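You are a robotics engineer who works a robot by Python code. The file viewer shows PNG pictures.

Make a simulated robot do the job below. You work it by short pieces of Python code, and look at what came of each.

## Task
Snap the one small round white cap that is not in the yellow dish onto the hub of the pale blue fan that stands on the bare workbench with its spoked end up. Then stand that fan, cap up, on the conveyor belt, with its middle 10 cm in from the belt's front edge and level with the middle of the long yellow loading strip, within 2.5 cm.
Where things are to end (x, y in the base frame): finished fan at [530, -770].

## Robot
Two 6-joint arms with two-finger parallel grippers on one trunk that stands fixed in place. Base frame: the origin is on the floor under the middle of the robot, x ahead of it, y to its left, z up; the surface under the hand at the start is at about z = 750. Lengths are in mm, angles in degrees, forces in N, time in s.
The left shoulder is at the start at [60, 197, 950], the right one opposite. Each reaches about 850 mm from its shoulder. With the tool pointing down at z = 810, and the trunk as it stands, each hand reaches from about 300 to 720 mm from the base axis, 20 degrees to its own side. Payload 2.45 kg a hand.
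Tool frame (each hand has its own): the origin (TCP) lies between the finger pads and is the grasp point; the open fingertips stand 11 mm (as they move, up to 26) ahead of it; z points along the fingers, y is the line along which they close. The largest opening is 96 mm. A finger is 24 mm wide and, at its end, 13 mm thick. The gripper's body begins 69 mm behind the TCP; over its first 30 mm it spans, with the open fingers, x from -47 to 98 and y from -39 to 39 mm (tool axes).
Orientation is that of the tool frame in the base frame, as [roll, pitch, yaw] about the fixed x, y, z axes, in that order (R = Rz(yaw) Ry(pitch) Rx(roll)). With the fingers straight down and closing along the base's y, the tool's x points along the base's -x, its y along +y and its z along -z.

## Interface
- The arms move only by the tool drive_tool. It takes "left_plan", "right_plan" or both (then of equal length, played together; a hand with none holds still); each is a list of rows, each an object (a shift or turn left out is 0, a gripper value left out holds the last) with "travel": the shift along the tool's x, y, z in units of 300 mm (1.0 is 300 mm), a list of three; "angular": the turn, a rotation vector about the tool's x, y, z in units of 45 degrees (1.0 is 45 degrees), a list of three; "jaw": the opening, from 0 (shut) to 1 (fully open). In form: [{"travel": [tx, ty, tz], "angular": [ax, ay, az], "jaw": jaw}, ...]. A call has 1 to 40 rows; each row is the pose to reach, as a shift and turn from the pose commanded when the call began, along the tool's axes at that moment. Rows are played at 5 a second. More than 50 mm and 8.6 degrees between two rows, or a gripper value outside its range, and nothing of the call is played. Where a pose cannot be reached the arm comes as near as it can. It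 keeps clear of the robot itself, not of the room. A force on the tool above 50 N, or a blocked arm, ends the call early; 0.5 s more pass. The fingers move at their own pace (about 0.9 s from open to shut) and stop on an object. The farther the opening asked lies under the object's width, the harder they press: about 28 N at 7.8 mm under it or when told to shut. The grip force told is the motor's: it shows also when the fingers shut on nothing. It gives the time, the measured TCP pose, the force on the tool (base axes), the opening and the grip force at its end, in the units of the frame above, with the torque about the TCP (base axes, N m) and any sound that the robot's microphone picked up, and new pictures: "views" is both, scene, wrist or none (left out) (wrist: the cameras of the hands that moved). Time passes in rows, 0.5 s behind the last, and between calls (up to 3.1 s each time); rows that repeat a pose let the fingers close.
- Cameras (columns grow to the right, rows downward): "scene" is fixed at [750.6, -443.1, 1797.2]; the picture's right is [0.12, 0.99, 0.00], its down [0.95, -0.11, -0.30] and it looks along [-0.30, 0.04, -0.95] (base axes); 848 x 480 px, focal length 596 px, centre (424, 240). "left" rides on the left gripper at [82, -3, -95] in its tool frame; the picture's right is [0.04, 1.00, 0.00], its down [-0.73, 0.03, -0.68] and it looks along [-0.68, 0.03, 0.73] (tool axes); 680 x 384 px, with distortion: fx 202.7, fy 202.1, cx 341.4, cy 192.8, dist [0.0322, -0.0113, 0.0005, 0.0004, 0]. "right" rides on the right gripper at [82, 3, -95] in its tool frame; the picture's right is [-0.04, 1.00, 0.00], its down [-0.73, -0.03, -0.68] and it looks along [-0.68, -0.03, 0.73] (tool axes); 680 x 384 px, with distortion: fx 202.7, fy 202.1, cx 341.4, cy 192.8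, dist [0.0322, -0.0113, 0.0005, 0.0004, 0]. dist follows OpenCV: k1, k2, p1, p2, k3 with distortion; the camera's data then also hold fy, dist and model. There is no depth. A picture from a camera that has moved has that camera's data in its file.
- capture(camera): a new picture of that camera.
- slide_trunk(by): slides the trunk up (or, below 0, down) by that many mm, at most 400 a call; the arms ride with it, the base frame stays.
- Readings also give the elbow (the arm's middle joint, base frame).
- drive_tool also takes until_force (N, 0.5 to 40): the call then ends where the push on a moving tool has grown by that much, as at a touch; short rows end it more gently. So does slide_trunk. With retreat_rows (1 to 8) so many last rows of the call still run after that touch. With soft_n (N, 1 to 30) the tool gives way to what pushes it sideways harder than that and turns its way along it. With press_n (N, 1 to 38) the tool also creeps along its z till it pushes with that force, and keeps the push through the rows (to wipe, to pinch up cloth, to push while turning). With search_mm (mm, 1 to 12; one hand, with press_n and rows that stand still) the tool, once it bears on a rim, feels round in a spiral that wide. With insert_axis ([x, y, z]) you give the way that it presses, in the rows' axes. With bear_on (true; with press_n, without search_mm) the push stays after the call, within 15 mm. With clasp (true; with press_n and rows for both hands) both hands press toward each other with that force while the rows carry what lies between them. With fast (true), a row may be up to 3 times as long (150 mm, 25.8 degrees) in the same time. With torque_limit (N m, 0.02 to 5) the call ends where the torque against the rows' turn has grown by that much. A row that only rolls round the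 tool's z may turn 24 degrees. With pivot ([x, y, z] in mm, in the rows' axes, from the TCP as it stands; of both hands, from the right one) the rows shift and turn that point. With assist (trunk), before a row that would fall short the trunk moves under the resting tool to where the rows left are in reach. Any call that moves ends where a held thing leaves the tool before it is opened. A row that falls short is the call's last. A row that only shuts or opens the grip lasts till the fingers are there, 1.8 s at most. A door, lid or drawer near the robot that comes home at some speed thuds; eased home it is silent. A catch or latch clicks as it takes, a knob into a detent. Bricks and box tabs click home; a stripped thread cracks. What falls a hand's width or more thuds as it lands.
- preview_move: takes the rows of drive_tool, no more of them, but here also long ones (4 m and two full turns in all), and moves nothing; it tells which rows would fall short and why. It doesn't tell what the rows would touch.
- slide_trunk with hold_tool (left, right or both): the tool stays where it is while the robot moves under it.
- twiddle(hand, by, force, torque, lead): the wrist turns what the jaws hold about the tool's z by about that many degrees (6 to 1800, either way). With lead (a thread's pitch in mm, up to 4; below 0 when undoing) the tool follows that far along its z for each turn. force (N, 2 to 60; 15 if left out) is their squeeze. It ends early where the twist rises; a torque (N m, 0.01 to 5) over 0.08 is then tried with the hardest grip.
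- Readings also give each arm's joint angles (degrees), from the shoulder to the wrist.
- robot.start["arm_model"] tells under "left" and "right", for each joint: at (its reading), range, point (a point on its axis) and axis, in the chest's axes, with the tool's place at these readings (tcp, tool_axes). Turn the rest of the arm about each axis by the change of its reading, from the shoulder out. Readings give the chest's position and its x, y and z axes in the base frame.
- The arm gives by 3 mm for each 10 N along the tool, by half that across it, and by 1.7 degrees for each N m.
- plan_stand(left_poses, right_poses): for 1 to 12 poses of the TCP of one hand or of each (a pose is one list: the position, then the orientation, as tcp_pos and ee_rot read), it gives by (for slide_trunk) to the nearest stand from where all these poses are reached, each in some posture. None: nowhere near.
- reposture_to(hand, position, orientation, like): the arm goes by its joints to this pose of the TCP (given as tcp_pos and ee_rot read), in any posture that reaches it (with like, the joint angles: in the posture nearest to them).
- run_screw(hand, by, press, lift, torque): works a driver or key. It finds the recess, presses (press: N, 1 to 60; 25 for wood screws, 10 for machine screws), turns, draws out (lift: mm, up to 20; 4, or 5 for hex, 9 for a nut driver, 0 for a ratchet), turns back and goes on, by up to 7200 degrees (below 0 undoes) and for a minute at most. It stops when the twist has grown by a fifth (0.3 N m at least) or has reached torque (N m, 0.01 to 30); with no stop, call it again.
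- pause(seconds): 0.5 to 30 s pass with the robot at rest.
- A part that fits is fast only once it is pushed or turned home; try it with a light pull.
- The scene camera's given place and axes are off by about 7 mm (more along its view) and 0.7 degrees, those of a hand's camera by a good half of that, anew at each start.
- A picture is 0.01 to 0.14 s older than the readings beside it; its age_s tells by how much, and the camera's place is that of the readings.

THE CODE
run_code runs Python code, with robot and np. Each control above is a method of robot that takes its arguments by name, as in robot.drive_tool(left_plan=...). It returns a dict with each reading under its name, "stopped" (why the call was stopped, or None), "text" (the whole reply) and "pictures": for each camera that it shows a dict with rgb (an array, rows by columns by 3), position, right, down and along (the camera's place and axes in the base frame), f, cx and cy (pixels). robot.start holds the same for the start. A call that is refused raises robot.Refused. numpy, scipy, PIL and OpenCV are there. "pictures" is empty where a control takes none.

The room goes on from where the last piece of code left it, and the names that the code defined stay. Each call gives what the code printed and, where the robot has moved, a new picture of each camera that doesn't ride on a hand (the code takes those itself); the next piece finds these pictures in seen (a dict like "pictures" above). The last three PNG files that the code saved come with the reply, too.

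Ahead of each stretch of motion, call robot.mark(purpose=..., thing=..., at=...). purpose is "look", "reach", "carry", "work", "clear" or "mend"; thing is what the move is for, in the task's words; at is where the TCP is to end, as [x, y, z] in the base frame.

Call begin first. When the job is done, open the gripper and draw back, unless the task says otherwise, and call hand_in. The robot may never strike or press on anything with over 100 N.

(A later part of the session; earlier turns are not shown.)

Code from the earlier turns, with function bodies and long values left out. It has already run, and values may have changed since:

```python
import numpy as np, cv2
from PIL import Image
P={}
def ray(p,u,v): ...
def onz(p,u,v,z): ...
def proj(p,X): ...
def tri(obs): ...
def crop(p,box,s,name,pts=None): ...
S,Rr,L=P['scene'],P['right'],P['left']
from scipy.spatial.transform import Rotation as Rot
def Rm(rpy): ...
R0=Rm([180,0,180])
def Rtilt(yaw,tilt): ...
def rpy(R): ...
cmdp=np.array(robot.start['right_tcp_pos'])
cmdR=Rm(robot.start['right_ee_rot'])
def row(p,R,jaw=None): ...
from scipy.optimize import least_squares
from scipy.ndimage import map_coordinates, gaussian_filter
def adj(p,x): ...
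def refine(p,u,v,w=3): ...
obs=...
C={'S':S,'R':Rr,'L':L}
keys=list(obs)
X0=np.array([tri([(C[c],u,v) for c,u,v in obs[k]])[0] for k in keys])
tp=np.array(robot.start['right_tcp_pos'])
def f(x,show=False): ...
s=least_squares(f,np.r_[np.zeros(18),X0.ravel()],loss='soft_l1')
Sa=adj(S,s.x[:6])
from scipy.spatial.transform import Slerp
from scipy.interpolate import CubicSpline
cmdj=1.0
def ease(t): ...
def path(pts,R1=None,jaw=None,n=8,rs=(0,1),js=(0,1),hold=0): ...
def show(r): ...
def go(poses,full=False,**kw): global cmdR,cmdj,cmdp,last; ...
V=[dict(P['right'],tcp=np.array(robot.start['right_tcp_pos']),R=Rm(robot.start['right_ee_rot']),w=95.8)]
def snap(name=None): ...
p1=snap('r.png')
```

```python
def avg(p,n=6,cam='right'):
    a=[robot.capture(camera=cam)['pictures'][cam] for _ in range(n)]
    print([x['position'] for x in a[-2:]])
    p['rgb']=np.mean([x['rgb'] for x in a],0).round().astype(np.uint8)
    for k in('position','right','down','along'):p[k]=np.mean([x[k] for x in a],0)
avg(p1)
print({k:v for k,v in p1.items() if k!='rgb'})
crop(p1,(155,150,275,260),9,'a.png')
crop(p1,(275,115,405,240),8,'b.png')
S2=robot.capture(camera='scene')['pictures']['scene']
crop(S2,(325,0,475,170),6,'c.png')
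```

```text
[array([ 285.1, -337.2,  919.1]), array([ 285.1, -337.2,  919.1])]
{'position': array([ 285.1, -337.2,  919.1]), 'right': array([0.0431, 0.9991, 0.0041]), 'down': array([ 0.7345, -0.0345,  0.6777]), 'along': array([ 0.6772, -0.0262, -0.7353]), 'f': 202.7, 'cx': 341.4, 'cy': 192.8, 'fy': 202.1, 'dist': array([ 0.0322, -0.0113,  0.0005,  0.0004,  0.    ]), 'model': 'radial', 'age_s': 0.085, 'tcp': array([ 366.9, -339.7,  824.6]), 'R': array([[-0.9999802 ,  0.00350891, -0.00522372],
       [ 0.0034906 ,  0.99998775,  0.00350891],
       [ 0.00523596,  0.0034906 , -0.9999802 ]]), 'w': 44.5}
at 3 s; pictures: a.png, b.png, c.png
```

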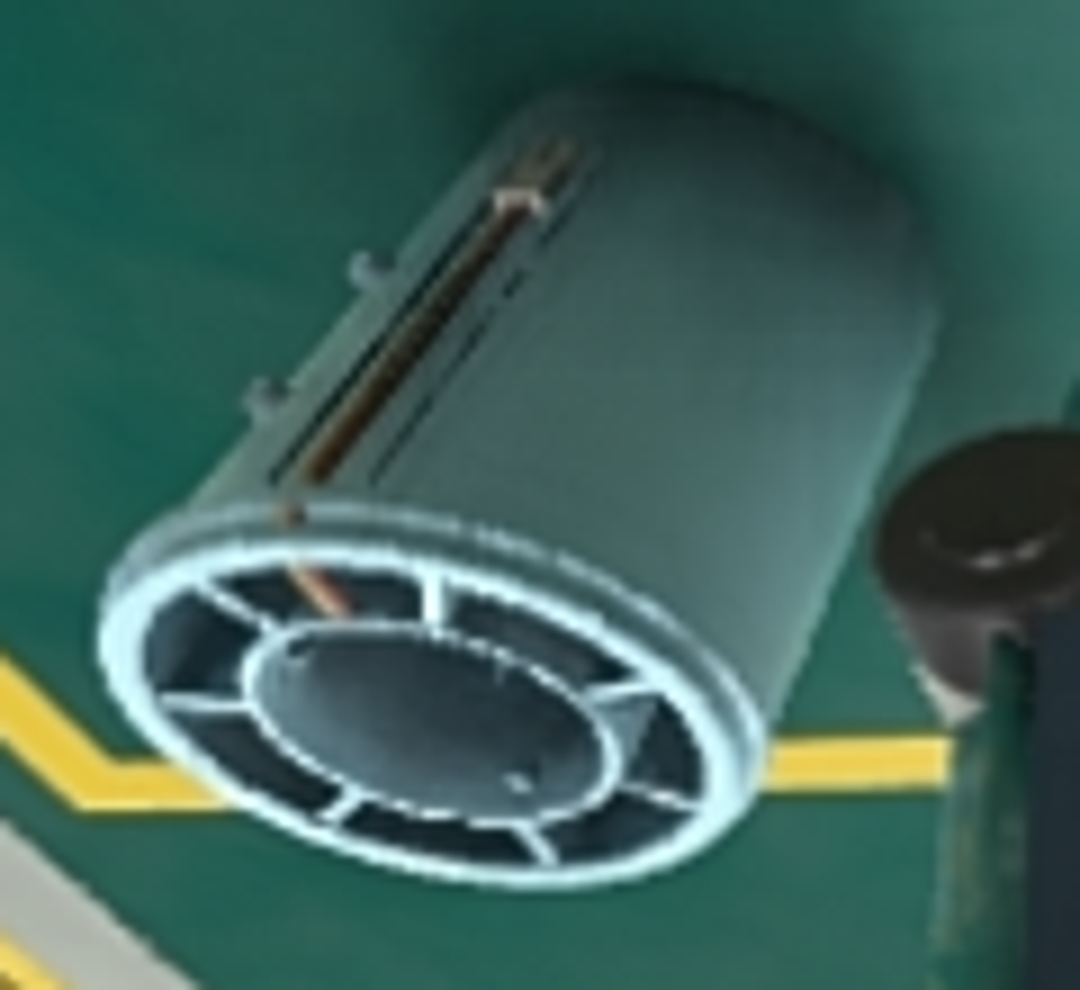

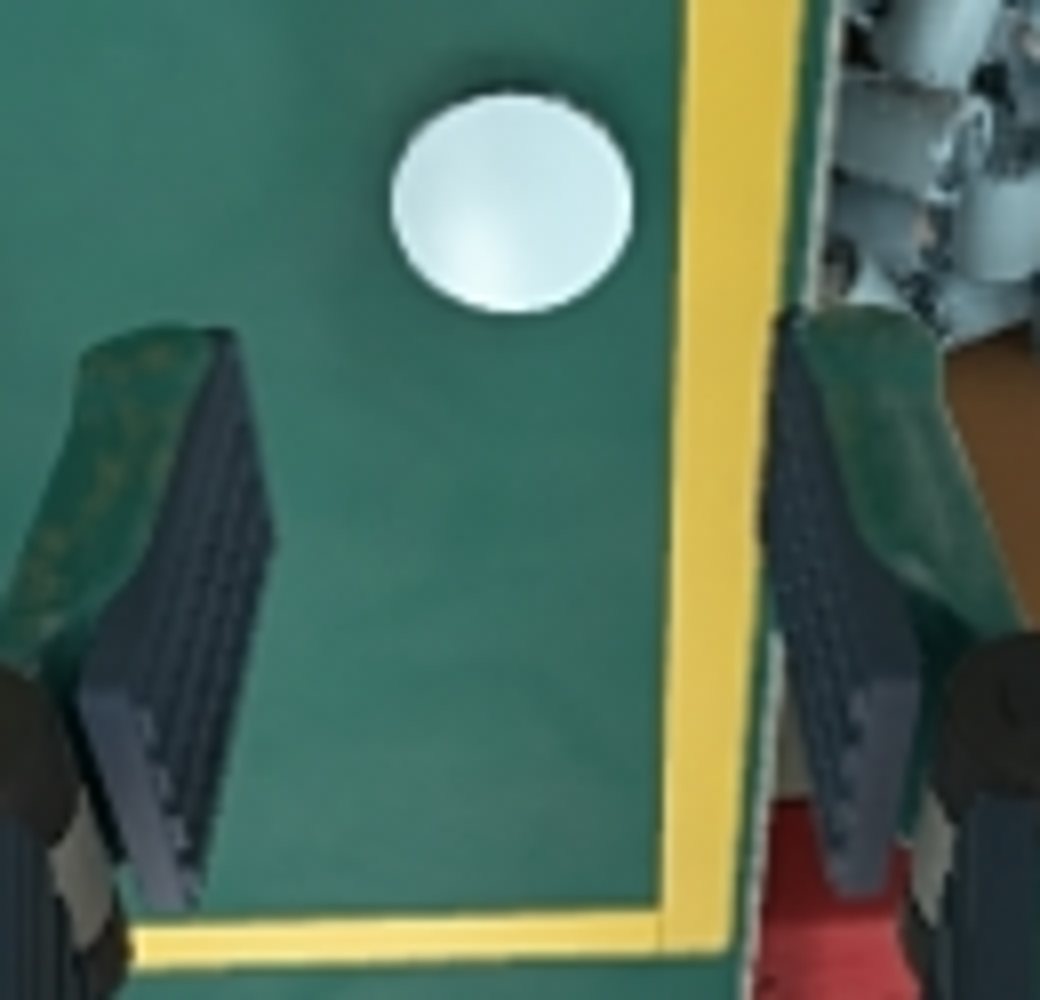

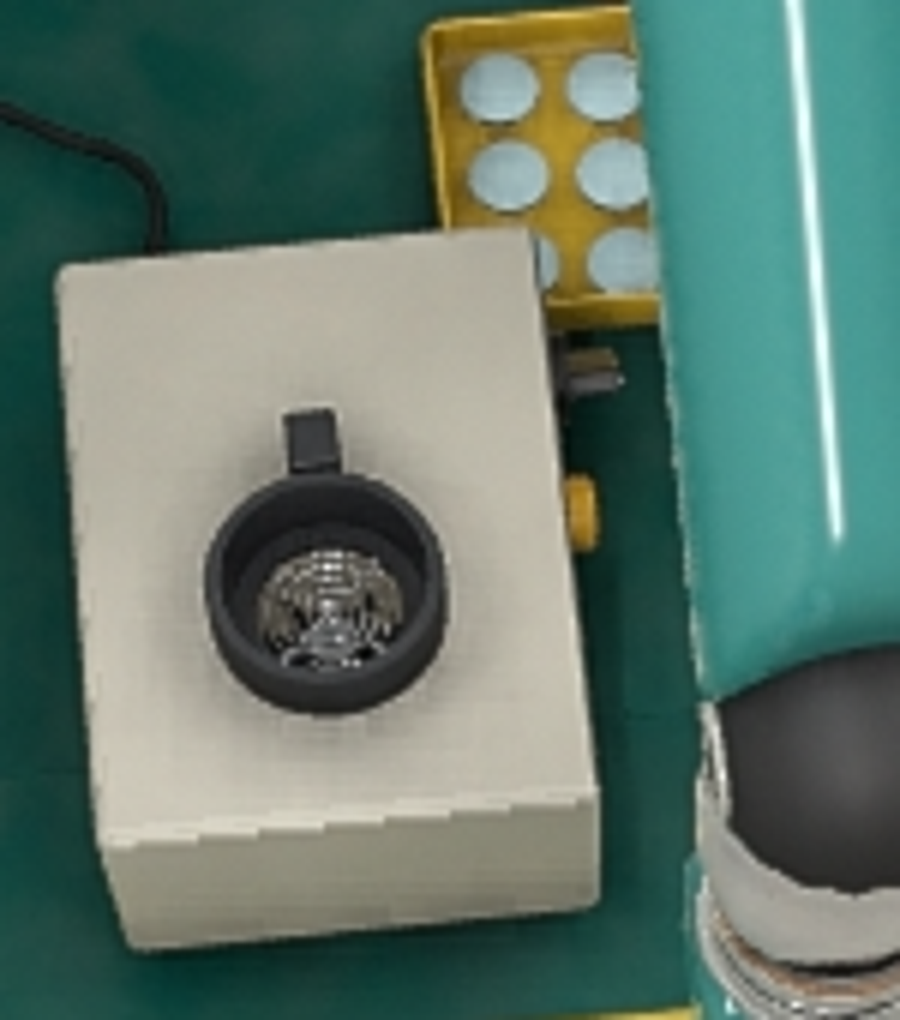

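```python
def hadj(p,x):
    q=dict(p);R=p['R']@Rot.from_rotvec(np.radians(x[3:6])).as_matrix()@p['R'].T
    q['position']=np.array(p['position'])+p['R']@x[:3]
    for k in('right','down','along'):q[k]=R@np.array(p[k])
    return q
def backz(p,uv,z): return np.array([onz(p,u,v,z) for u,v in uv])
def circ(c,r,th): return np.c_[c[0]+r*np.cos(th),c[1]+r*np.sin(th),np.full(len(th),c[2])]
def edges(p,uv,mode,w=3,chan=0,keep=None):
    g=gaussian_filter(p['rgb'][...,chan].astype(float),0.5)
    t=np.roll(uv,-1,0)-np.roll(uv,1,0);nn=np.c_[t[:,1],-t[:,0]];nn/=np.linalg.norm(nn,axis=1)[:,None]
    if np.mean(np.sum(nn*(uv-uv.mean(0)),1))<0:nn=-nn
    ss=np.arange(-w,w+.01,.05);out=[]
    for i,(q,n_) in enumerate(zip(uv,nn)):
        if keep is not None and not keep[i]:continue
        pts=q+ss[:,None]*n_;v=map_coordinates(g,[pts[:,1],pts[:,0]],order=3)
        sc={'ridge':v,'fall':-np.gradient(v),'rise':np.gradient(v)}[mode];k=np.argmax(sc)
        if 2<k<len(ss)-3:out.append(pts[k])
    return np.array(out)
th=np.linspace(0,2*np.pi,60,endpoint=False)
def ell(cx,cy,a,b,ang):
    c,s_=np.cos(np.radians(ang)),np.sin(np.radians(ang))
    return np.c_[cx+a*np.cos(th)*c-b*np.sin(th)*s_,cy+a*np.cos(th)*s_+b*np.sin(th)*c]
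def fitell(p,e,mode,w=2.5,it=2):
    for i in range(it):
        E=edges(p,ell(*e),mode,w if i==0 else 1.3)
        (cx,cy),(A,B),an=cv2.fitEllipse(E.astype(np.float32));e=(cx,cy,A/2,B/2,an)
    return E
p0=V[0]
E={}
E['cap',0]=fitell(p0,(417.5,48.4,9.5,12.5,25),'fall')
E['cap',1]=fitell(p1,(338.5,139.8,15,13.7,0),'fall')
E['hub',0]=fitell(p0,(340.3,97.7,11,11.5,0),'ridge',2)
E['hub',1]=fitell(p1,(202.5,229.7,21,10.5,11),'ridge',2)
E['rim',0]=fitell(p0,(340.3,97.2,16.3,17.3,0),'rise',1.5)
E['rim',1]=fitell(p1,(201.7,228.6,32,15.5,11),'rise',2)
crop(p1,(155,150,275,260),9,'a.png',np.vstack([E['hub',1],E['rim',1]]))
crop(p0,(300,20,450,130),8,'b.png',np.vstack([E['hub',0],E['rim',0],E['cap',0]]))
CC={'S':S,'L':L,0:p0,1:p1}
ob={k:[((0 if c=='R' else c),u,v) for c,u,v in obs[k]] for k in('ofl','ofr','ifl','ifr','inl','sfr','box')}
ob['ofr'].append((1,*refine(p1,365.5,233)));ob['ifr'].append((1,*refine(p1,357,228)))
ob['ofl'].append((1,*refine(p1,163,239.5,2)));ob['inl'].append((1,*refine(p1,18,86.5)))
ob['onr']=[('S',*refine(S,469.5,165.3)),(1,*refine(p1,380.5,48))]
ob['inr']=[('S',*refine(S,463.5,171.7)),(1,*refine(p1,361.5,70))]
ob['sfr'].append((1,*refine(p1,209,298)))
ob['box'].append((1,523,98))
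keys=list(ob)
X0=np.array([tri([(CC[c],u,v) for c,u,v in ob[k]])[0] for k in keys])
flat=[keys.index(k) for k in('ofl','ofr','ifl','ifr','inl','onr','inr')]
# pad tip corners: (view, sign x, sign y, u, v)
tips=[(0,1,-1,259.3,170),(0,-1,-1,269.5,196.5),(0,1,1,417.2,165),(0,-1,1,409.8,191.5),
      (1,1,-1,303.7,155.8),(1,-1,-1,309.2,182),(1,1,1,372,153.5),(1,-1,1,369.3,180.5)]
def cres(p,Ep,c,r):
    B=backz(p,Ep,c[2]);d=np.linalg.norm(B[:,:2]-c[:2],axis=1)
    Q=np.c_[c[:2]+(B[:,:2]-c[:2])*(r/d)[:,None],B[:,2]]
    return np.sign(d-r)*np.linalg.norm(proj(p,Q)-Ep,axis=1)
def f2(x,show=False):
    cams={'S':adj(S,x[:6]),'L':adj(L,x[6:12]),0:hadj(p0,x[12:18]),1:hadj(p1,x[12:18])}
    cap=x[18:22];hub=x[22:26];rim=x[26:28];a,z0,z1=x[28:31];X=x[31:].reshape(-1,3)
    r=list(x[0:3]/7)+list(x[3:6]/0.7)+list(x[6:9]/4)+list(x[9:12]/.4)+list(x[12:15]/3)+list(x[15:18]/.4)
    for k,Xk in zip(keys,X):
        for c,u,v in ob[k]:
            e=(proj(cams[c],Xk)[0]-[u,v]);r+=list(e/(0.4 if k!='box' else 1.5))
            if show:print(k,c,e.round(1))
    r+=list((X[flat[1:],2]-X[0,2])/0.3)+[(X[0,2]-750)/15]
    for i in(0,1):
        for k,c,rr in(('cap',cap[:3],cap[3]),('hub',hub[:3],hub[3]),('rim',np.r_[hub[:2],rim[0]],rim[1])):
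            e=cres(cams[i],E[k,i],c,rr);r+=list(e/1.0)
            if show:print(k,i,e.mean().round(2),e.std().round(2))
    for i,sx,sy,u,v in tips:
        p=V[i];e=proj(cams[i],p['tcp']+p['R']@[sx*a,sy*p['w']/2,(z0,z1)[i]])[0]-[u,v];r+=list(e/0.8)
        if show:print('tip',i,e.round(1))
    r+=[(z0-11)/1,(a-11)/1.5]
    return np.array(r)
x0=np.r_[np.zeros(18),368,-340,750,12.5,408,-450,815,13,815,20,11,11,23,X0.ravel()]
s2=least_squares(f2,x0,loss='soft_l1',x_scale='jac',max_nfev=40)
f2(s2.x,True);x=s2.x
print(x[:18].reshape(3,6).round(2),'\ncap',x[18:22].round(2),'hub',x[22:26].round(2),'rim',x[26:28].round(2),'tip',x[28:31].round(2))
for k,X in zip(keys,x[31:].reshape(-1,3)):print(k,X.round(1))
print('sd',np.sqrt(np.diag(np.linalg.inv(s2.jac.T@s2.jac)))[12:31].round(2))
```

```text
ofl S [0.4 0.1]
ofl 0 [-0.   0.2]
ofl 1 [-0.2 -0.2]
ofr S [-0.1 -0.5]
ofr 0 [0.3 0. ]
ofr L [-0.1  0.2]
ofr 1 [-0.   0.2]
ifl S [0.1 0.1]
ifl 0 [-0.1 -0.1]
ifr S [ 0.1 -0.2]
ifr 0 [-0.1  0.1]
ifr L [0. 0.]
ifr 1 [-0. -0.]
inl S [-0.2  0.1]
inl 0 [0.2 0.4]
inl 1 [-0.  -0.3]
sfr S [-0.3 -0. ]
sfr 0 [0.1 0.7]
sfr L [-0.  -0.2]
sfr 1 [0.2 0. ]
box S [-0.3  1.7]
box 0 [0.4 1.6]
box L [-0.2 -1.2]
box 1 [ 0.4 -0.6]
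onr S [-0.1  0.3]
onr 1 [ 0.  -0.1]
inr S [ 0.2 -0.1]
inr 1 [-0.1  0. ]
cap 0 0.03 0.08
hub 0 -0.07 0.2
rim 0 -0.01 0.15
cap 1 -0.02 0.09
hub 1 0.06 0.24
rim 1 0.01 0.21
tip 0 [-0.8 -0.4]
tip 0 [-0.5 -0.4]
tip 0 [-2.8 -0.3]
tip 0 [-2.3  0.7]
tip 1 [2.7 0.2]
tip 1 [ 1.9 -0.1]
tip 1 [0.7 0.3]
tip 1 [ 1.3 -0.4]
[[-2.28 -0.67 -6.91 -0.18 -1.06  0.35]
 [ 0.76 -4.01 -1.86  0.02  0.43 -0.24]
 [ 4.03  1.31  1.06 -0.07 -0.44 -0.14]] 
cap [ 369.49 -341.06  755.92   13.26] hub [ 409.3  -450.12  819.26   14.29] rim [819.52  21.96] tip [11.43  8.37 23.28]
ofl [ 514.2 -591.4  751.9]
ofr [ 514.6 -311.   751.7]
ifl [ 501.1 -578.7  751.9]
ifr [ 502.4 -323.3  751.9]
inl [ 315.9 -578.2  751.9]
sfr [ 725.6 -629.5  751.9]
box [477.7 113.  380.7]
onr [ 304.8 -310.1  751.9]
inr [ 316.9 -322.3  751.9]
sd [1.   0.66 2.42 0.09 0.14 0.2  1.11 0.54 2.62 0.12 1.06 0.59 2.43 0.11
 2.43 0.12 0.3  2.55 2.64]
at 3 s; pictures: a.png, b.png
```

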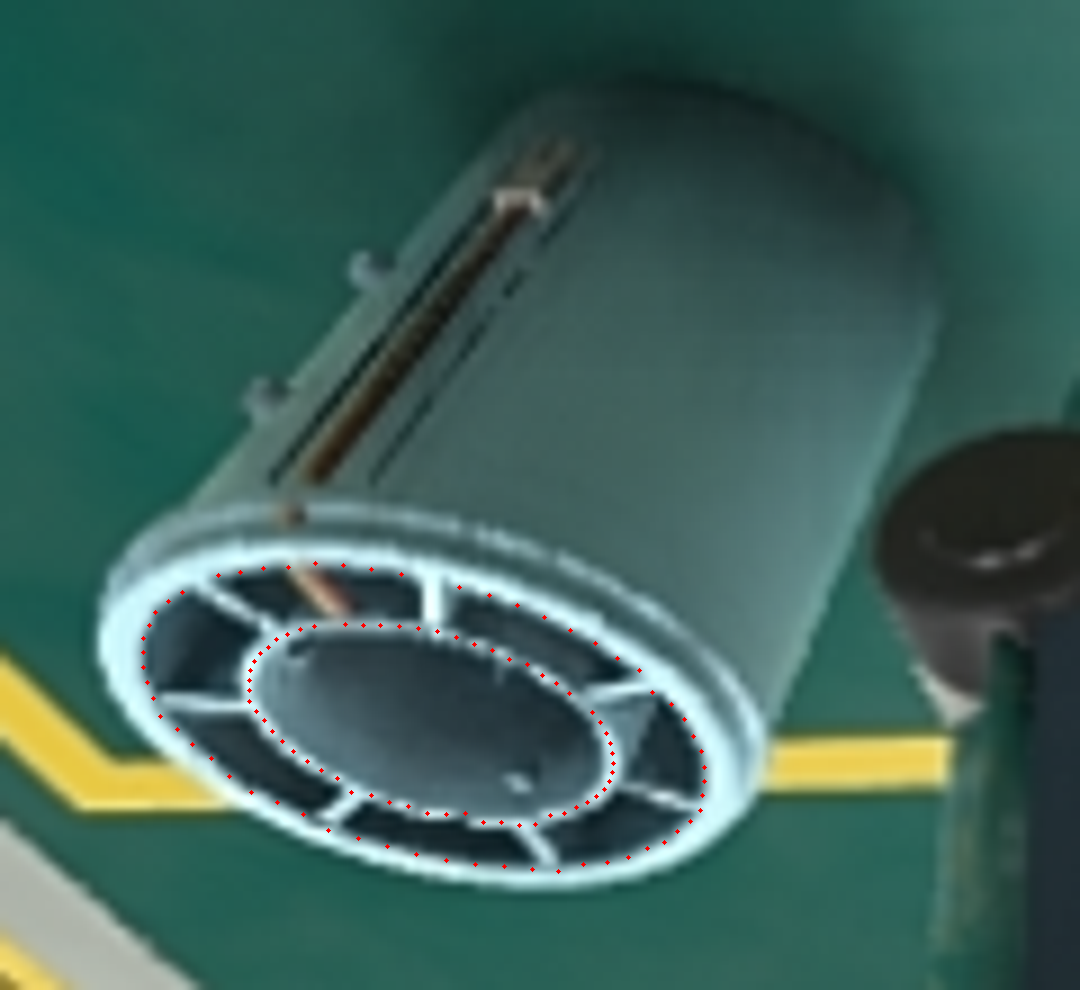

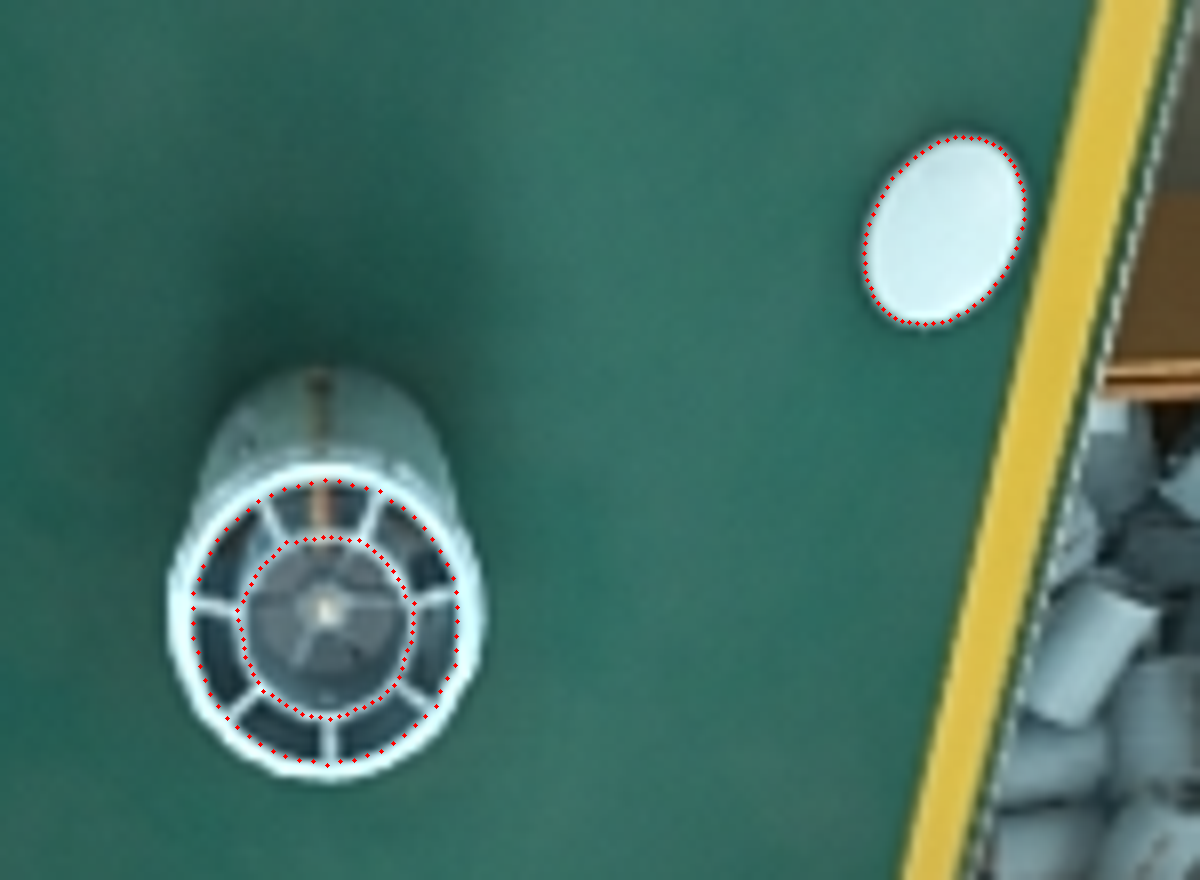

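```python
for p in [dict(robot.start['pictures']['right'],tcp=V[0]['tcp'],R=V[0]['R']),V[0],V[1]]:
    print(p['position'],(p['R'].T@(p['position']-p['tcp'])).round(2),(p['R'].T@p['right']).round(4),(p['R'].T@p['down']).round(4),(p['R'].T@p['along']).round(4))
r=robot.capture(camera='right');print(r['text'],r.keys())
a=p1['rgb'][118:162,315:363].astype(float)
b=np.clip(a/140,0,1)**0.9*255
Image.fromarray(b.astype(np.uint8)).resize((48*20,44*20),Image.BICUBIC).save('a.png')
print(p1['rgb'][120:130,338],p1['rgb'][150:158,338])
S3=dict(S2);avg(S3,8,'scene')
crop(S3,(440,182,476,216),24,'b.png')
```

```text
[ 321.  -446.5 1103.6] [ 81.    4.9 -94.8] [-4.060e-02  9.992e-01  6.000e-04] [-0.7355 -0.0295 -0.6769] [-0.6764 -0.0279  0.736 ]
[ 321.  -446.5 1103.6] [ 81.    4.9 -94.8] [-4.060e-02  9.992e-01  6.000e-04] [-0.7355 -0.0295 -0.6769] [-0.6764 -0.0279  0.736 ]
[ 285.1 -337.2  919.1] [ 82.3    2.54 -94.06] [-3.960e-02  9.993e-01 -8.000e-04] [-0.7311 -0.0296 -0.6816] [-0.6811 -0.0264  0.7317]
taken dict_keys(['stopped', 'text', 'taken', 'pictures'])
[[ 48  96  86]
 [ 44  90  81]
 [ 42  84  76]
 [ 42  82  74]
 [ 41  76  70]
 [ 30  61  57]
 [ 80 106 107]
 [203 230 234]
 [197 226 232]
 [194 224 230]] [[224 246 247]
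 [224 246 248]
 [228 250 251]
 [218 247 247]
 [ 60  98  94]
 [ 46  91  84]
 [ 49  98  90]
 [ 50 100  92]]
[array([ 750.6, -443.1, 1797.2]), array([ 750.6, -443.1, 1797.2])]
at 3 s; pictures: a.png, b.png
```

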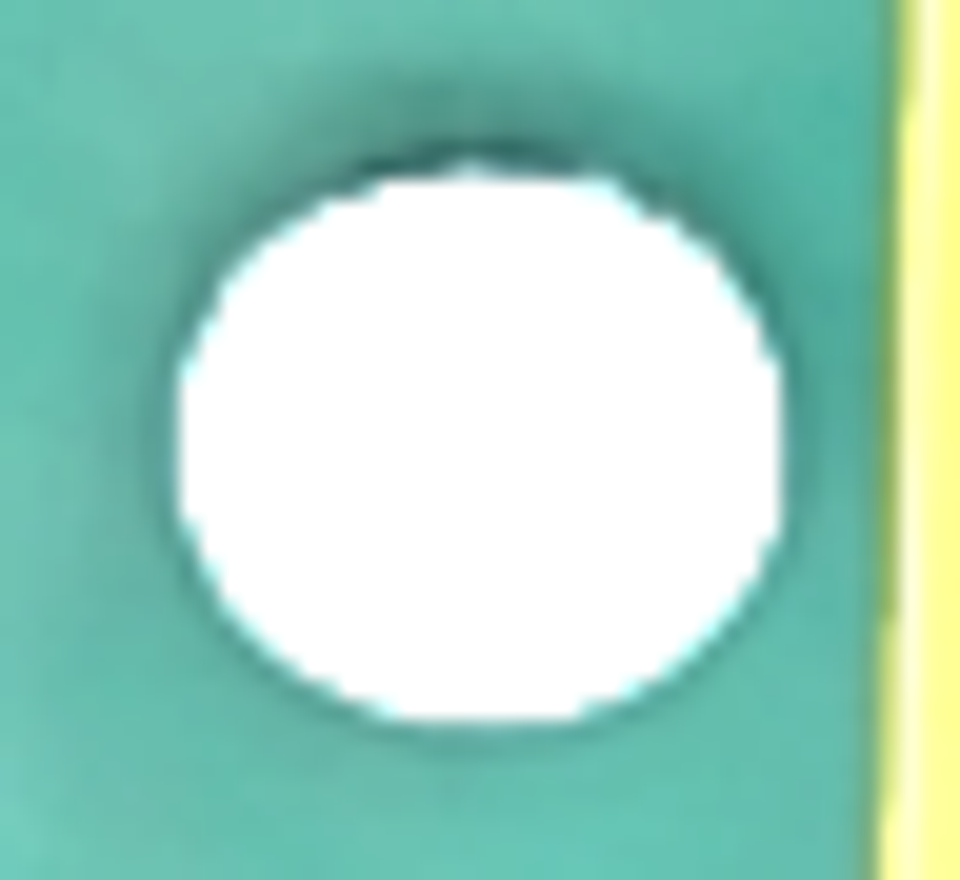

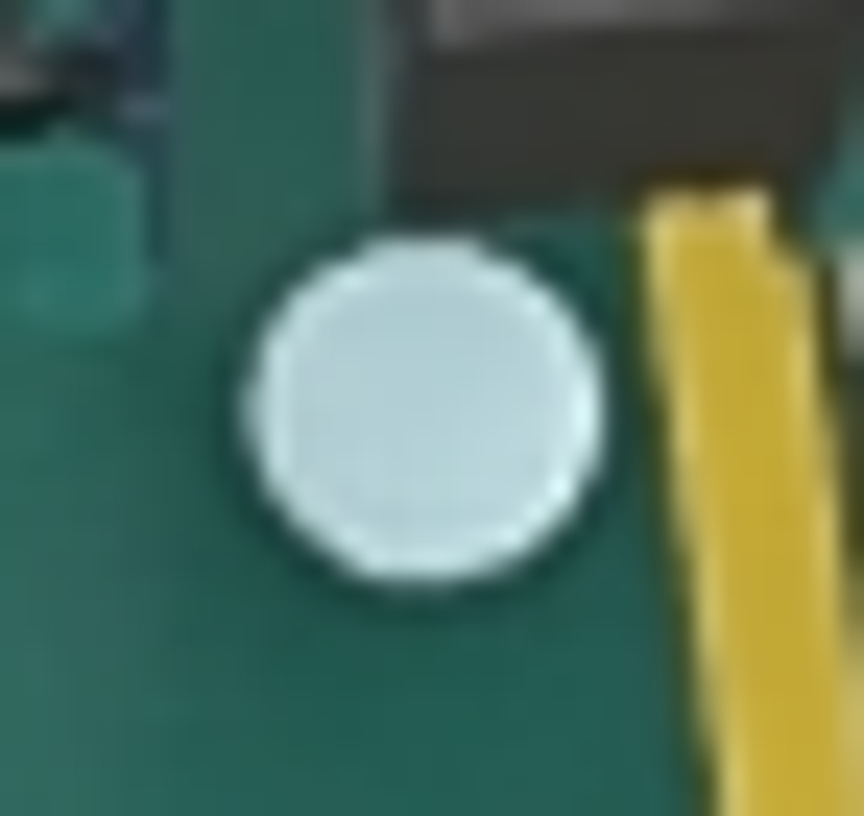

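```python
# nominal camera in the tool frame
def camtool(x):
    Rn=np.array([[-0.040,0.9992,0],[-0.7333,-0.0295,-0.6793],[-0.6788,-0.0272,0.7338]]).T
    U,_,Vt=np.linalg.svd(Rn);Rn=U@Vt
    return np.array([82,3,-95.])+x[:3],Rot.from_rotvec(np.radians(x[3:6])).as_matrix()@Rn
def camat(tcp,R,x,base=p1):
    t,Rc=camtool(x);Q=R@Rc;q=dict(base);q.update(position=tcp+R@t,right=Q[:,0],down=Q[:,1],along=Q[:,2]);return q
def vpose(p):
    # mean of the TCP reading and of the pose that the camera's data imply
    t,Rc=camtool(np.zeros(6));R2=np.c_[p['right'],p['down'],p['along']]@Rc.T
    R2=Rot.from_matrix(R2).as_matrix();t2=p['position']-R2@t
    return (t2+p['tcp'])/2,Rot.from_matrix([R2,p['R']]).mean().as_matrix(),t2,R2
for p in V:
    a=vpose(p);print(p['tcp'],rpy(p['R']).round(2),a[2].round(1),rpy(a[3]).round(2))
VP=[vpose(p)[:2] for p in V]
def vcam(i,x,d): return camat(VP[i][0]+d[:3],Rot.from_rotvec(np.radians(d[3:])).as_matrix()@VP[i][1],x,V[i])
def f3(x,show=False):
    D=x[32:44].reshape(2,6)
    cams={'S':adj(S,x[:6]),'L':adj(L,x[6:12]),0:vcam(0,x[12:18],D[0]),1:vcam(1,x[12:18],D[1])}
    cap=x[18:22];hub=x[22:26];rim=x[26:28];a,z0,z1,dw=x[28:32];X=x[44:].reshape(-1,3)
    r=list(x[0:3]/7)+list(x[3:6]/0.7)+list(x[6:9]/4)+list(x[9:12]/.4)+list(x[12:15]/3)+list(x[15:18]/.4)
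    r+=list((D/[.5,.5,.5,.12,.12,.12]).ravel())
    for k,Xk in zip(keys,X):
        for c,u,v in ob[k]:
            e=(proj(cams[c],Xk)[0]-[u,v]);r+=list(e/(0.3 if k!='box' else 2))
    r+=list((X[flat[1:],2]-X[0,2])/0.3)+[(X[0,2]-750)/5]
    for i in(0,1):
        for k,c,rr in(('cap',cap[:3],cap[3]),('hub',hub[:3],hub[3]),('rim',np.r_[hub[:2],rim[0]],rim[1])):
            e=cres(cams[i],E[k,i],c,rr);r+=list(e/0.8)
            if show:print(k,i,e.mean().round(2),e.std().round(2))
    ct=camat(np.zeros(3),np.eye(3),x[12:18])
    for i,sx,sy,u,v in tips:
        e=proj(ct,np.array([sx*a,sy*(V[i]['w']+dw)/2,(z0,z1)[i]]))[0]-[u,v];r+=list(e/0.6)
        if show:print('tip',i,e.round(1))
    r+=[(z0-11)/0.7,(a-10)/2,dw/1.]
    return np.array(r)
x0=np.r_[s2.x[:31],0,np.zeros(12),s2.x[31:]]
s3=least_squares(f3,x0,x_scale='jac',max_nfev=20)
x=s3.x;f3(x,True)
print(x[:18].reshape(3,6).round(2),'\ncap',x[18:22].round(2),'hub',x[22:26].round(2),'rim',x[26:28].round(2),'tip',x[28:32].round(2),x[32:44].round(2))
for k,X in zip(keys,x[44:].reshape(-1,3)):print(k,X.round(1))
print('sd',np.sqrt(np.diag(np.linalg.inv(s3.jac.T@s3.jac)))[12:32].round(2))
HE=x[12:18].copy();CAP=x[18:22].copy();HUB=x[22:26].copy();ZB=x[46]
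```

```text
[ 402.  -451.4 1008.8] [180.   0. 180.] [ 402.7 -449.6 1008.3] [-179.97   -0.19  179.97]
[ 366.9 -339.7  824.6] [179.8  -0.3 179.8] [ 366.9 -340.1  823.9] [ 1.7976e+02 -1.2000e-01  1.7983e+02]
cap 0 0.01 0.08
hub 0 -0.06 0.19
rim 0 0.0 0.14
cap 1 -0.01 0.09
hub 1 0.05 0.24
rim 1 0.0 0.22
tip 0 [ 0.  -0.2]
tip 0 [ 0.2 -0.3]
tip 0 [-0.1 -0.2]
tip 0 [-0.1  0.6]
tip 1 [0.2 0.2]
tip 1 [-0.3 -0. ]
tip 1 [-0.2  0.2]
tip 1 [ 0.4 -0.4]
[[-0.59 -0.93 -5.48 -0.09 -1.18  0.43]
 [ 2.71 -2.58 -3.04  0.28  0.32 -0.25]
 [ 3.09  1.51  4.48 -0.26 -0.53 -0.24]] 
cap [ 371.37 -339.94  751.43   13.37] hub [ 411.25 -449.67  815.37   14.35] rim [815.63  22.05] tip [11.36 10.56 24.58  0.49] [-0.08 -0.06  0.16 -0.   -0.08  0.02  0.04  0.11 -0.06 -0.    0.02  0.02]
ofl [ 517.  -591.1  747.5]
ofr [ 517.5 -309.3  747.4]
ifl [ 504.  -578.3  747.5]
ifr [ 505.1 -321.7  747.6]
inl [ 317.7 -578.1  747.6]
sfr [ 729.5 -629.2  747. ]
box [479.9 118.2 375.6]
onr [ 306.  -308.8  747.6]
inr [ 318.2 -321.1  747.5]
sd [0.74 0.45 1.02 0.13 0.15 0.18 0.96 0.5  1.51 0.1  0.93 0.5  1.2  0.09
 1.2  0.11 0.2  0.67 0.85 0.61]
at 3 s; pictures: none, as the robot has not moved
```

```python
robot.mark(purpose='reach',thing='small round white cap',at=[371.3,-340,774])
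ps=[]
zs=[820,812,803,795,788,783,780,778,776.5,775,773.5,772,770.5,769]
for i,z in enumerate(zs):
    a=min(1,(i+1)/5)
    ps.append((np.array([367+4.3*a,-340,z]),R0,0.46+(0.375-0.46)*a))
r=go(ps,until_force=3,full=True)
p2=snap('r.png');crop(p2,(285,125,395,235),9,'a.png')
```

```text
t: 6.3
left_tcp_pos: [543.4, -43.4, 1014.6]
left_ee_rot: [-180.0, 0.0, 179.9]
left_ft_force: [-0.7, 0.7, 0.3]
left_wrist_torque: [0.04, -0.03, 0.0]
left_gripper_width: 96.0
left_grasp_force: 0.1
left_joint angles: [-33.8, 55.3, 0.0, 36.5, -16.7, 99.2, 32.6]
left_elbow: [303.7, 98.2, 1159.3]
right_tcp_pos: [370.9, -338.9, 775.5]
right_ee_rot: [-179.9, 0.1, 179.9]
right_ft_force: [-2.5, -0.2, 3.7]
right_wrist_torque: [0.03, 0.01, 0.01]
right_gripper_width: 35.5
right_grasp_force: 0.0
right_joint angles: [20.6, 18.1, 0.0, 126.6, -35.9, 33.2, 9.5]
right_elbow: [189.3, -351.9, 1222.1]
right joints allow a turn about the tool's z of: [160.0, -180.0]
trunk travel left (down, up): [-425.0, 165.0]
chest position: [0.7, 0.7, 949.4]
chest axes: [[1.0, -0.0002, -0.0004], [0.0002, 1.0, 0.0], [0.0004, 0.0, 1.0]]
stopped in row 13 (right hand): the force on the tool changed by as much as was asked; the commanded pose now lies on the row's line, as far along as the tool got
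at 6 s; pictures: scene, r.png, a.png
```

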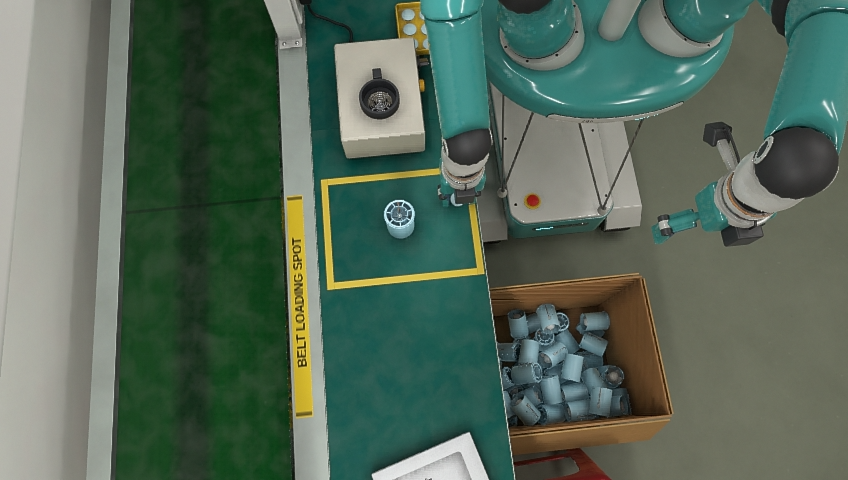

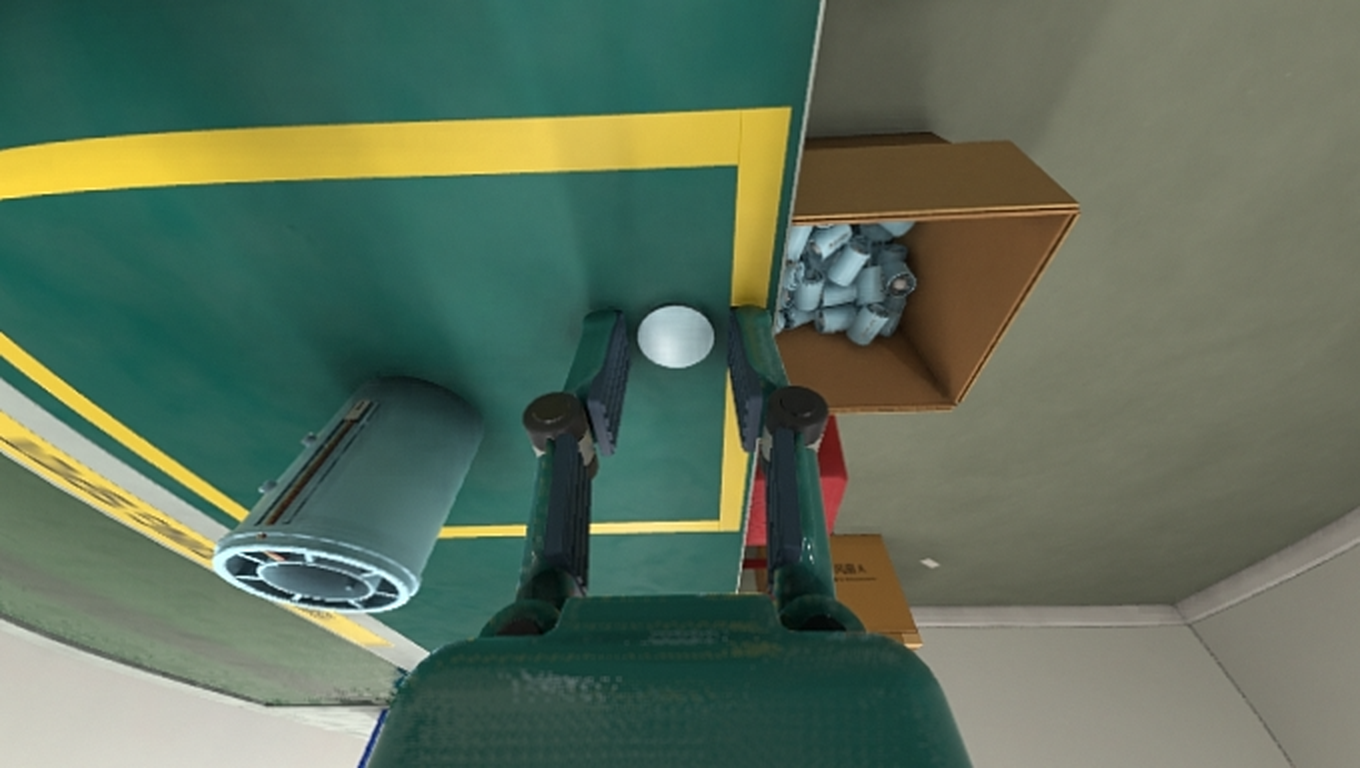

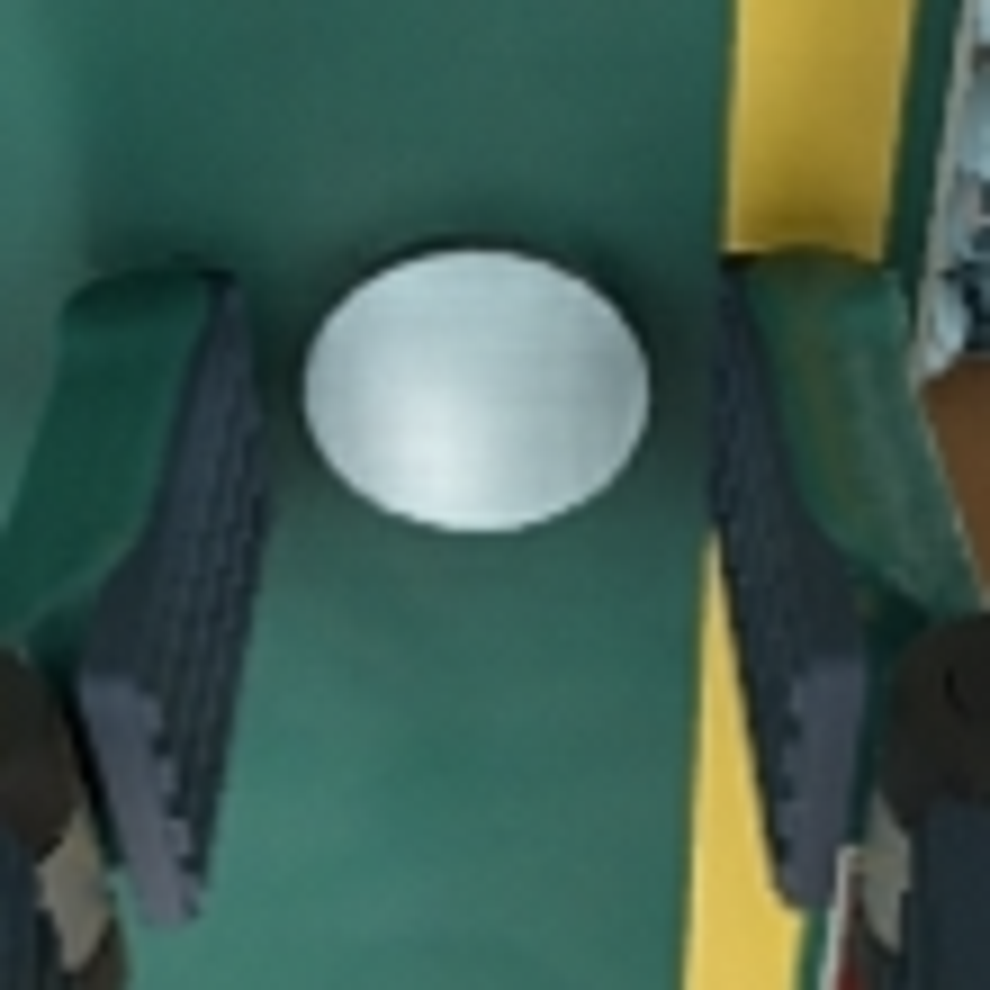

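```python
avg(p2,4)
E['cap',2]=fitell(p2,(337.5,167.8,19,15.6,0),'fall')
E['hub',2]=fitell(p2,(157.5,290.5,27,10,9),'ridge',2)
crop(p2,(100,180,250,310),7,'a.png',E['hub',2])
VP.append(vpose(p2)[:2]);a=vpose(p2);print(a[2],rpy(a[3]))
ob['onr'].append((2,*refine(p2,395.5,53)));ob['inr'].append((2,*refine(p2,368.5,82)));ob['ofr'].append((2,*refine(p2,370,265)));ob['ifr'].append((2,*refine(p2,360,260)))
tips+=[(2,1,-1,311,154.8),(2,1,1,364.5,153.3)]
def f4(x,show=False):
    n=len(VP);D=x[-6*n:].reshape(n,6)
    cams={'S':adj(S,x[:6]),'L':adj(L,x[6:12])};cams.update({i:vcam(i,x[12:18],D[i]) for i in range(n)})
    cap=x[18:22];hub=x[22:26];rim=x[26:28];a,z0,z1,dw=x[28:32];X=x[32:-6*n].reshape(-1,3)
    r=list(x[0:3]/7)+list(x[3:6]/0.7)+list(x[6:9]/4)+list(x[9:12]/.4)+list(x[12:15]/3)+list(x[15:18]/.4)
    r+=list((D/[.5,.5,.5,.12,.12,.12]).ravel())
    for k,Xk in zip(keys,X):
        for c,u,v in ob[k]:
            e=(proj(cams[c],Xk)[0]-[u,v]);r+=list(e/(0.3 if k!='box' else 2))
            if show and np.abs(e).max()>.5:print(k,c,e.round(1))
    r+=list((X[flat[1:],2]-X[0,2])/0.3)+[(X[0,2]-750.3)/.7]
    for (k,i),Ep in E.items():
        c,rr={'cap':(cap[:3],cap[3]),'hub':(hub[:3],hub[3]),'rim':(np.r_[hub[:2],rim[0]],rim[1])}[k]
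        e=cres(cams[i],Ep,c,rr);r+=list(e/0.8)
        if show:print(k,i,e.mean().round(2),e.std().round(2))
    ct=camat(np.zeros(3),np.eye(3),x[12:18])
    for i,sx,sy,u,v in tips:
        e=proj(ct,np.array([sx*a,sy*(V[i]['w']+dw)/2,(z0,z1,z1+.9)[i]]))[0]-[u,v];r+=list(e/0.6)
        if show:print('tip',i,e.round(1))
    r+=[(z0-11)/0.7,(a-10)/2,dw/1.]
    r+=[(VP[2][0][2]+D[2,2]-(z1+.9)-X[0,2]+.2)/.3]
    return np.array(r)
x0=np.r_[s3.x[:32],s3.x[44:],np.zeros(18)]
s4=least_squares(f4,x0,x_scale='jac',max_nfev=15)
x=s4.x;f4(x,True)
print(x[:18].reshape(3,6).round(2),'\ncap',x[18:22].round(2),'hub',x[22:26].round(2),'rim',x[26:28].round(2),'tip',x[28:32].round(2),'bench',x[34],x[-18:].reshape(3,6).round(2))
HE=x[12:18].copy();CAP=x[18:22].copy();HUB=x[22:26].copy();ZB=x[34]
print('tcp true',VP[2][0]+x[-6:-3],'cap in tool',VP[2][1].T@(CAP[:3]-VP[2][0]-x[-6:-3]))
```

```text
[array([ 288.4, -335.2,  870.9]), array([ 288.4, -335.2,  870.9])]
[ 370.23178504 -338.41978077  775.7622474 ] [-1.79945292e+02 -9.83814132e-02  1.79909631e+02]
box S [-0.1  1.5]
box 0 [0.2 1.3]
box L [-0.2 -1.8]
cap 0 0.02 0.08
cap 1 0.0 0.11
hub 0 -0.05 0.19
hub 1 0.09 0.24
rim 0 -0.01 0.14
rim 1 0.01 0.23
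cap 2 -0.01 0.1
hub 2 -0.05 0.3
tip 0 [ 0.4 -0.1]
tip 0 [ 0.5 -0.3]
tip 0 [-0.6 -0. ]
tip 0 [-0.5  0.7]
tip 1 [ 0.1 -0. ]
tip 1 [-0.4 -0.2]
tip 1 [-0.1  0. ]
tip 1 [ 0.5 -0.6]
tip 2 [-0.4  0. ]
tip 2 [ 0.5 -0.3]
[[-2.94 -0.22 -6.44 -0.08 -1.15  0.47]
 [ 1.03 -2.64 -2.17  0.2   0.4  -0.22]
 [ 4.33  1.53  3.   -0.26 -0.55 -0.27]] 
cap [ 369.72 -339.69  753.31   13.34] hub [ 409.59 -449.24  817.28   14.3 ] rim [817.54  22.01] tip [11.49 10.37 24.94  1.29] bench 749.9556462111393 [[-0.29  0.11 -0.02  0.05 -0.05  0.05]
 [-0.27  0.28  0.14 -0.02  0.01  0.02]
 [ 0.56 -0.35  0.12 -0.04 -0.04 -0.02]]
tcp true [ 371.12941955 -339.01361073  775.7530539 ] cap in tool [ 1.41155059 -0.64484153 22.44619026]
at 6 s; pictures: a.png
```

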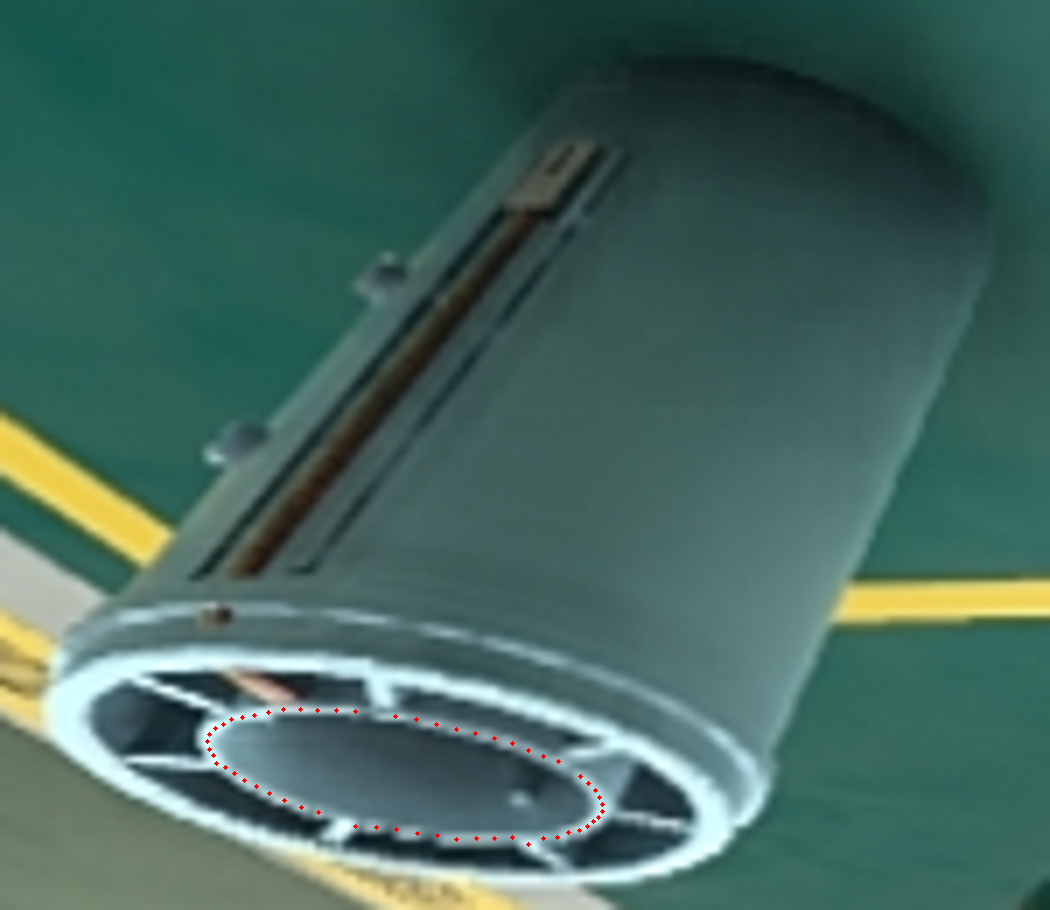

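```python
cmdp=np.array([371.3,-340,775.0]);cmdR=R0.copy()
robot.mark(purpose='reach',thing='small round white cap',at=[370,-340,776.7])
r=go([(np.array([370.7,-340.1,776.5]),R0,0.35),(np.array([370.1,-340.2,776.8]),R0,0.32)])
p3=snap();crop(p3,(285,125,395,235),9,'a.png')
a=vpose(p3);print(a[2],rpy(a[3]))
def fit_tool(p,Ep,r,c0,free_r=False):
    ct=camat(np.zeros(3),np.eye(3),HE,p)
    s=least_squares(lambda c:cres(ct,Ep,c,r),np.array(c0,float),loss='soft_l1',f_scale=.3)
    return s.x,s.fun.std()
for p in(p2,p3):
    Ep=fitell(p,(337.5,167.8,19,15.6,0),'fall');print(fit_tool(p,Ep,CAP[3],[1,0,22]))
```

```text
{'t': 7.7, 'stopped': None, 'right_tcp_pos': [368.8, -338.7, 777.1], 'right_ee_rot': [-179.9, 0.0, 179.9], 'right_ft_force': [-0.4, 0.8, -0.6], 'right_wrist_torque': [0.03, 0.02, 0.0], 'right_gripper_width': 31.4, 'right_grasp_force': 0.9}
[ 368.9553879  -337.912411    776.30402419] [179.97582001  -0.20635915 179.96316009]
(array([ 1.34389609, -0.63845049, 22.62299074]), np.float64(0.08474791952242179))
(array([-0.65756061, -1.09930636, 23.67062204]), np.float64(0.0945228889575113))
at 8 s; pictures: scene, a.png
```

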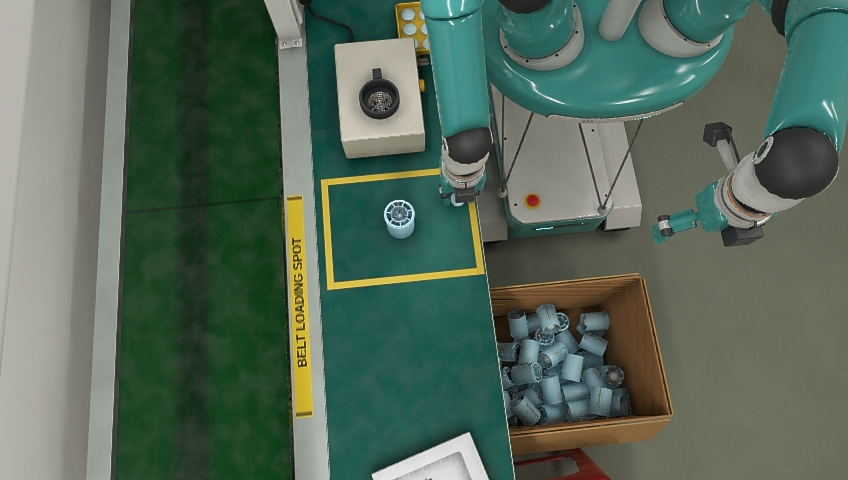

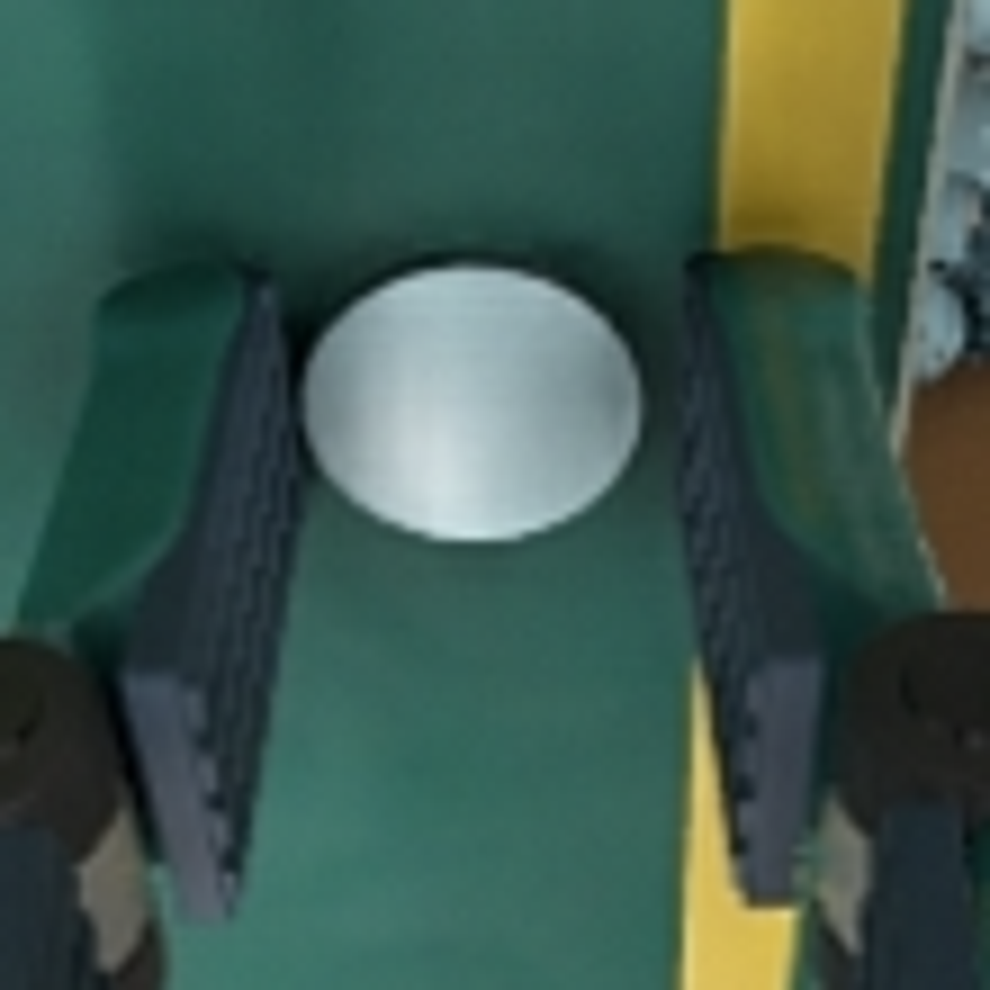

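```python
r=go([(cmdp.copy(),R0,0.27),(cmdp.copy(),R0,0.215)])
p4=snap();crop(p4,(285,125,395,235),9,'a.png')
Ep=fitell(p4,(337.8,169,19,15.6,0),'fall');print(fit_tool(p4,Ep,CAP[3],[1,0,22]))
```

```text
{'t': 8.7, 'stopped': None, 'right_tcp_pos': [369.2, -338.7, 777.5], 'right_ee_rot': [-179.9, -0.2, 179.9], 'right_ft_force': [0.2, -0.6, -1.1], 'right_wrist_torque': [-0.02, 0.01, 0.01], 'right_gripper_width': 26.2, 'right_grasp_force': 16.1}
(array([-3.79769104, -0.2326398 , 26.09503875]), np.float64(0.8704252564826683))
at 9 s; pictures: scene, a.png
```

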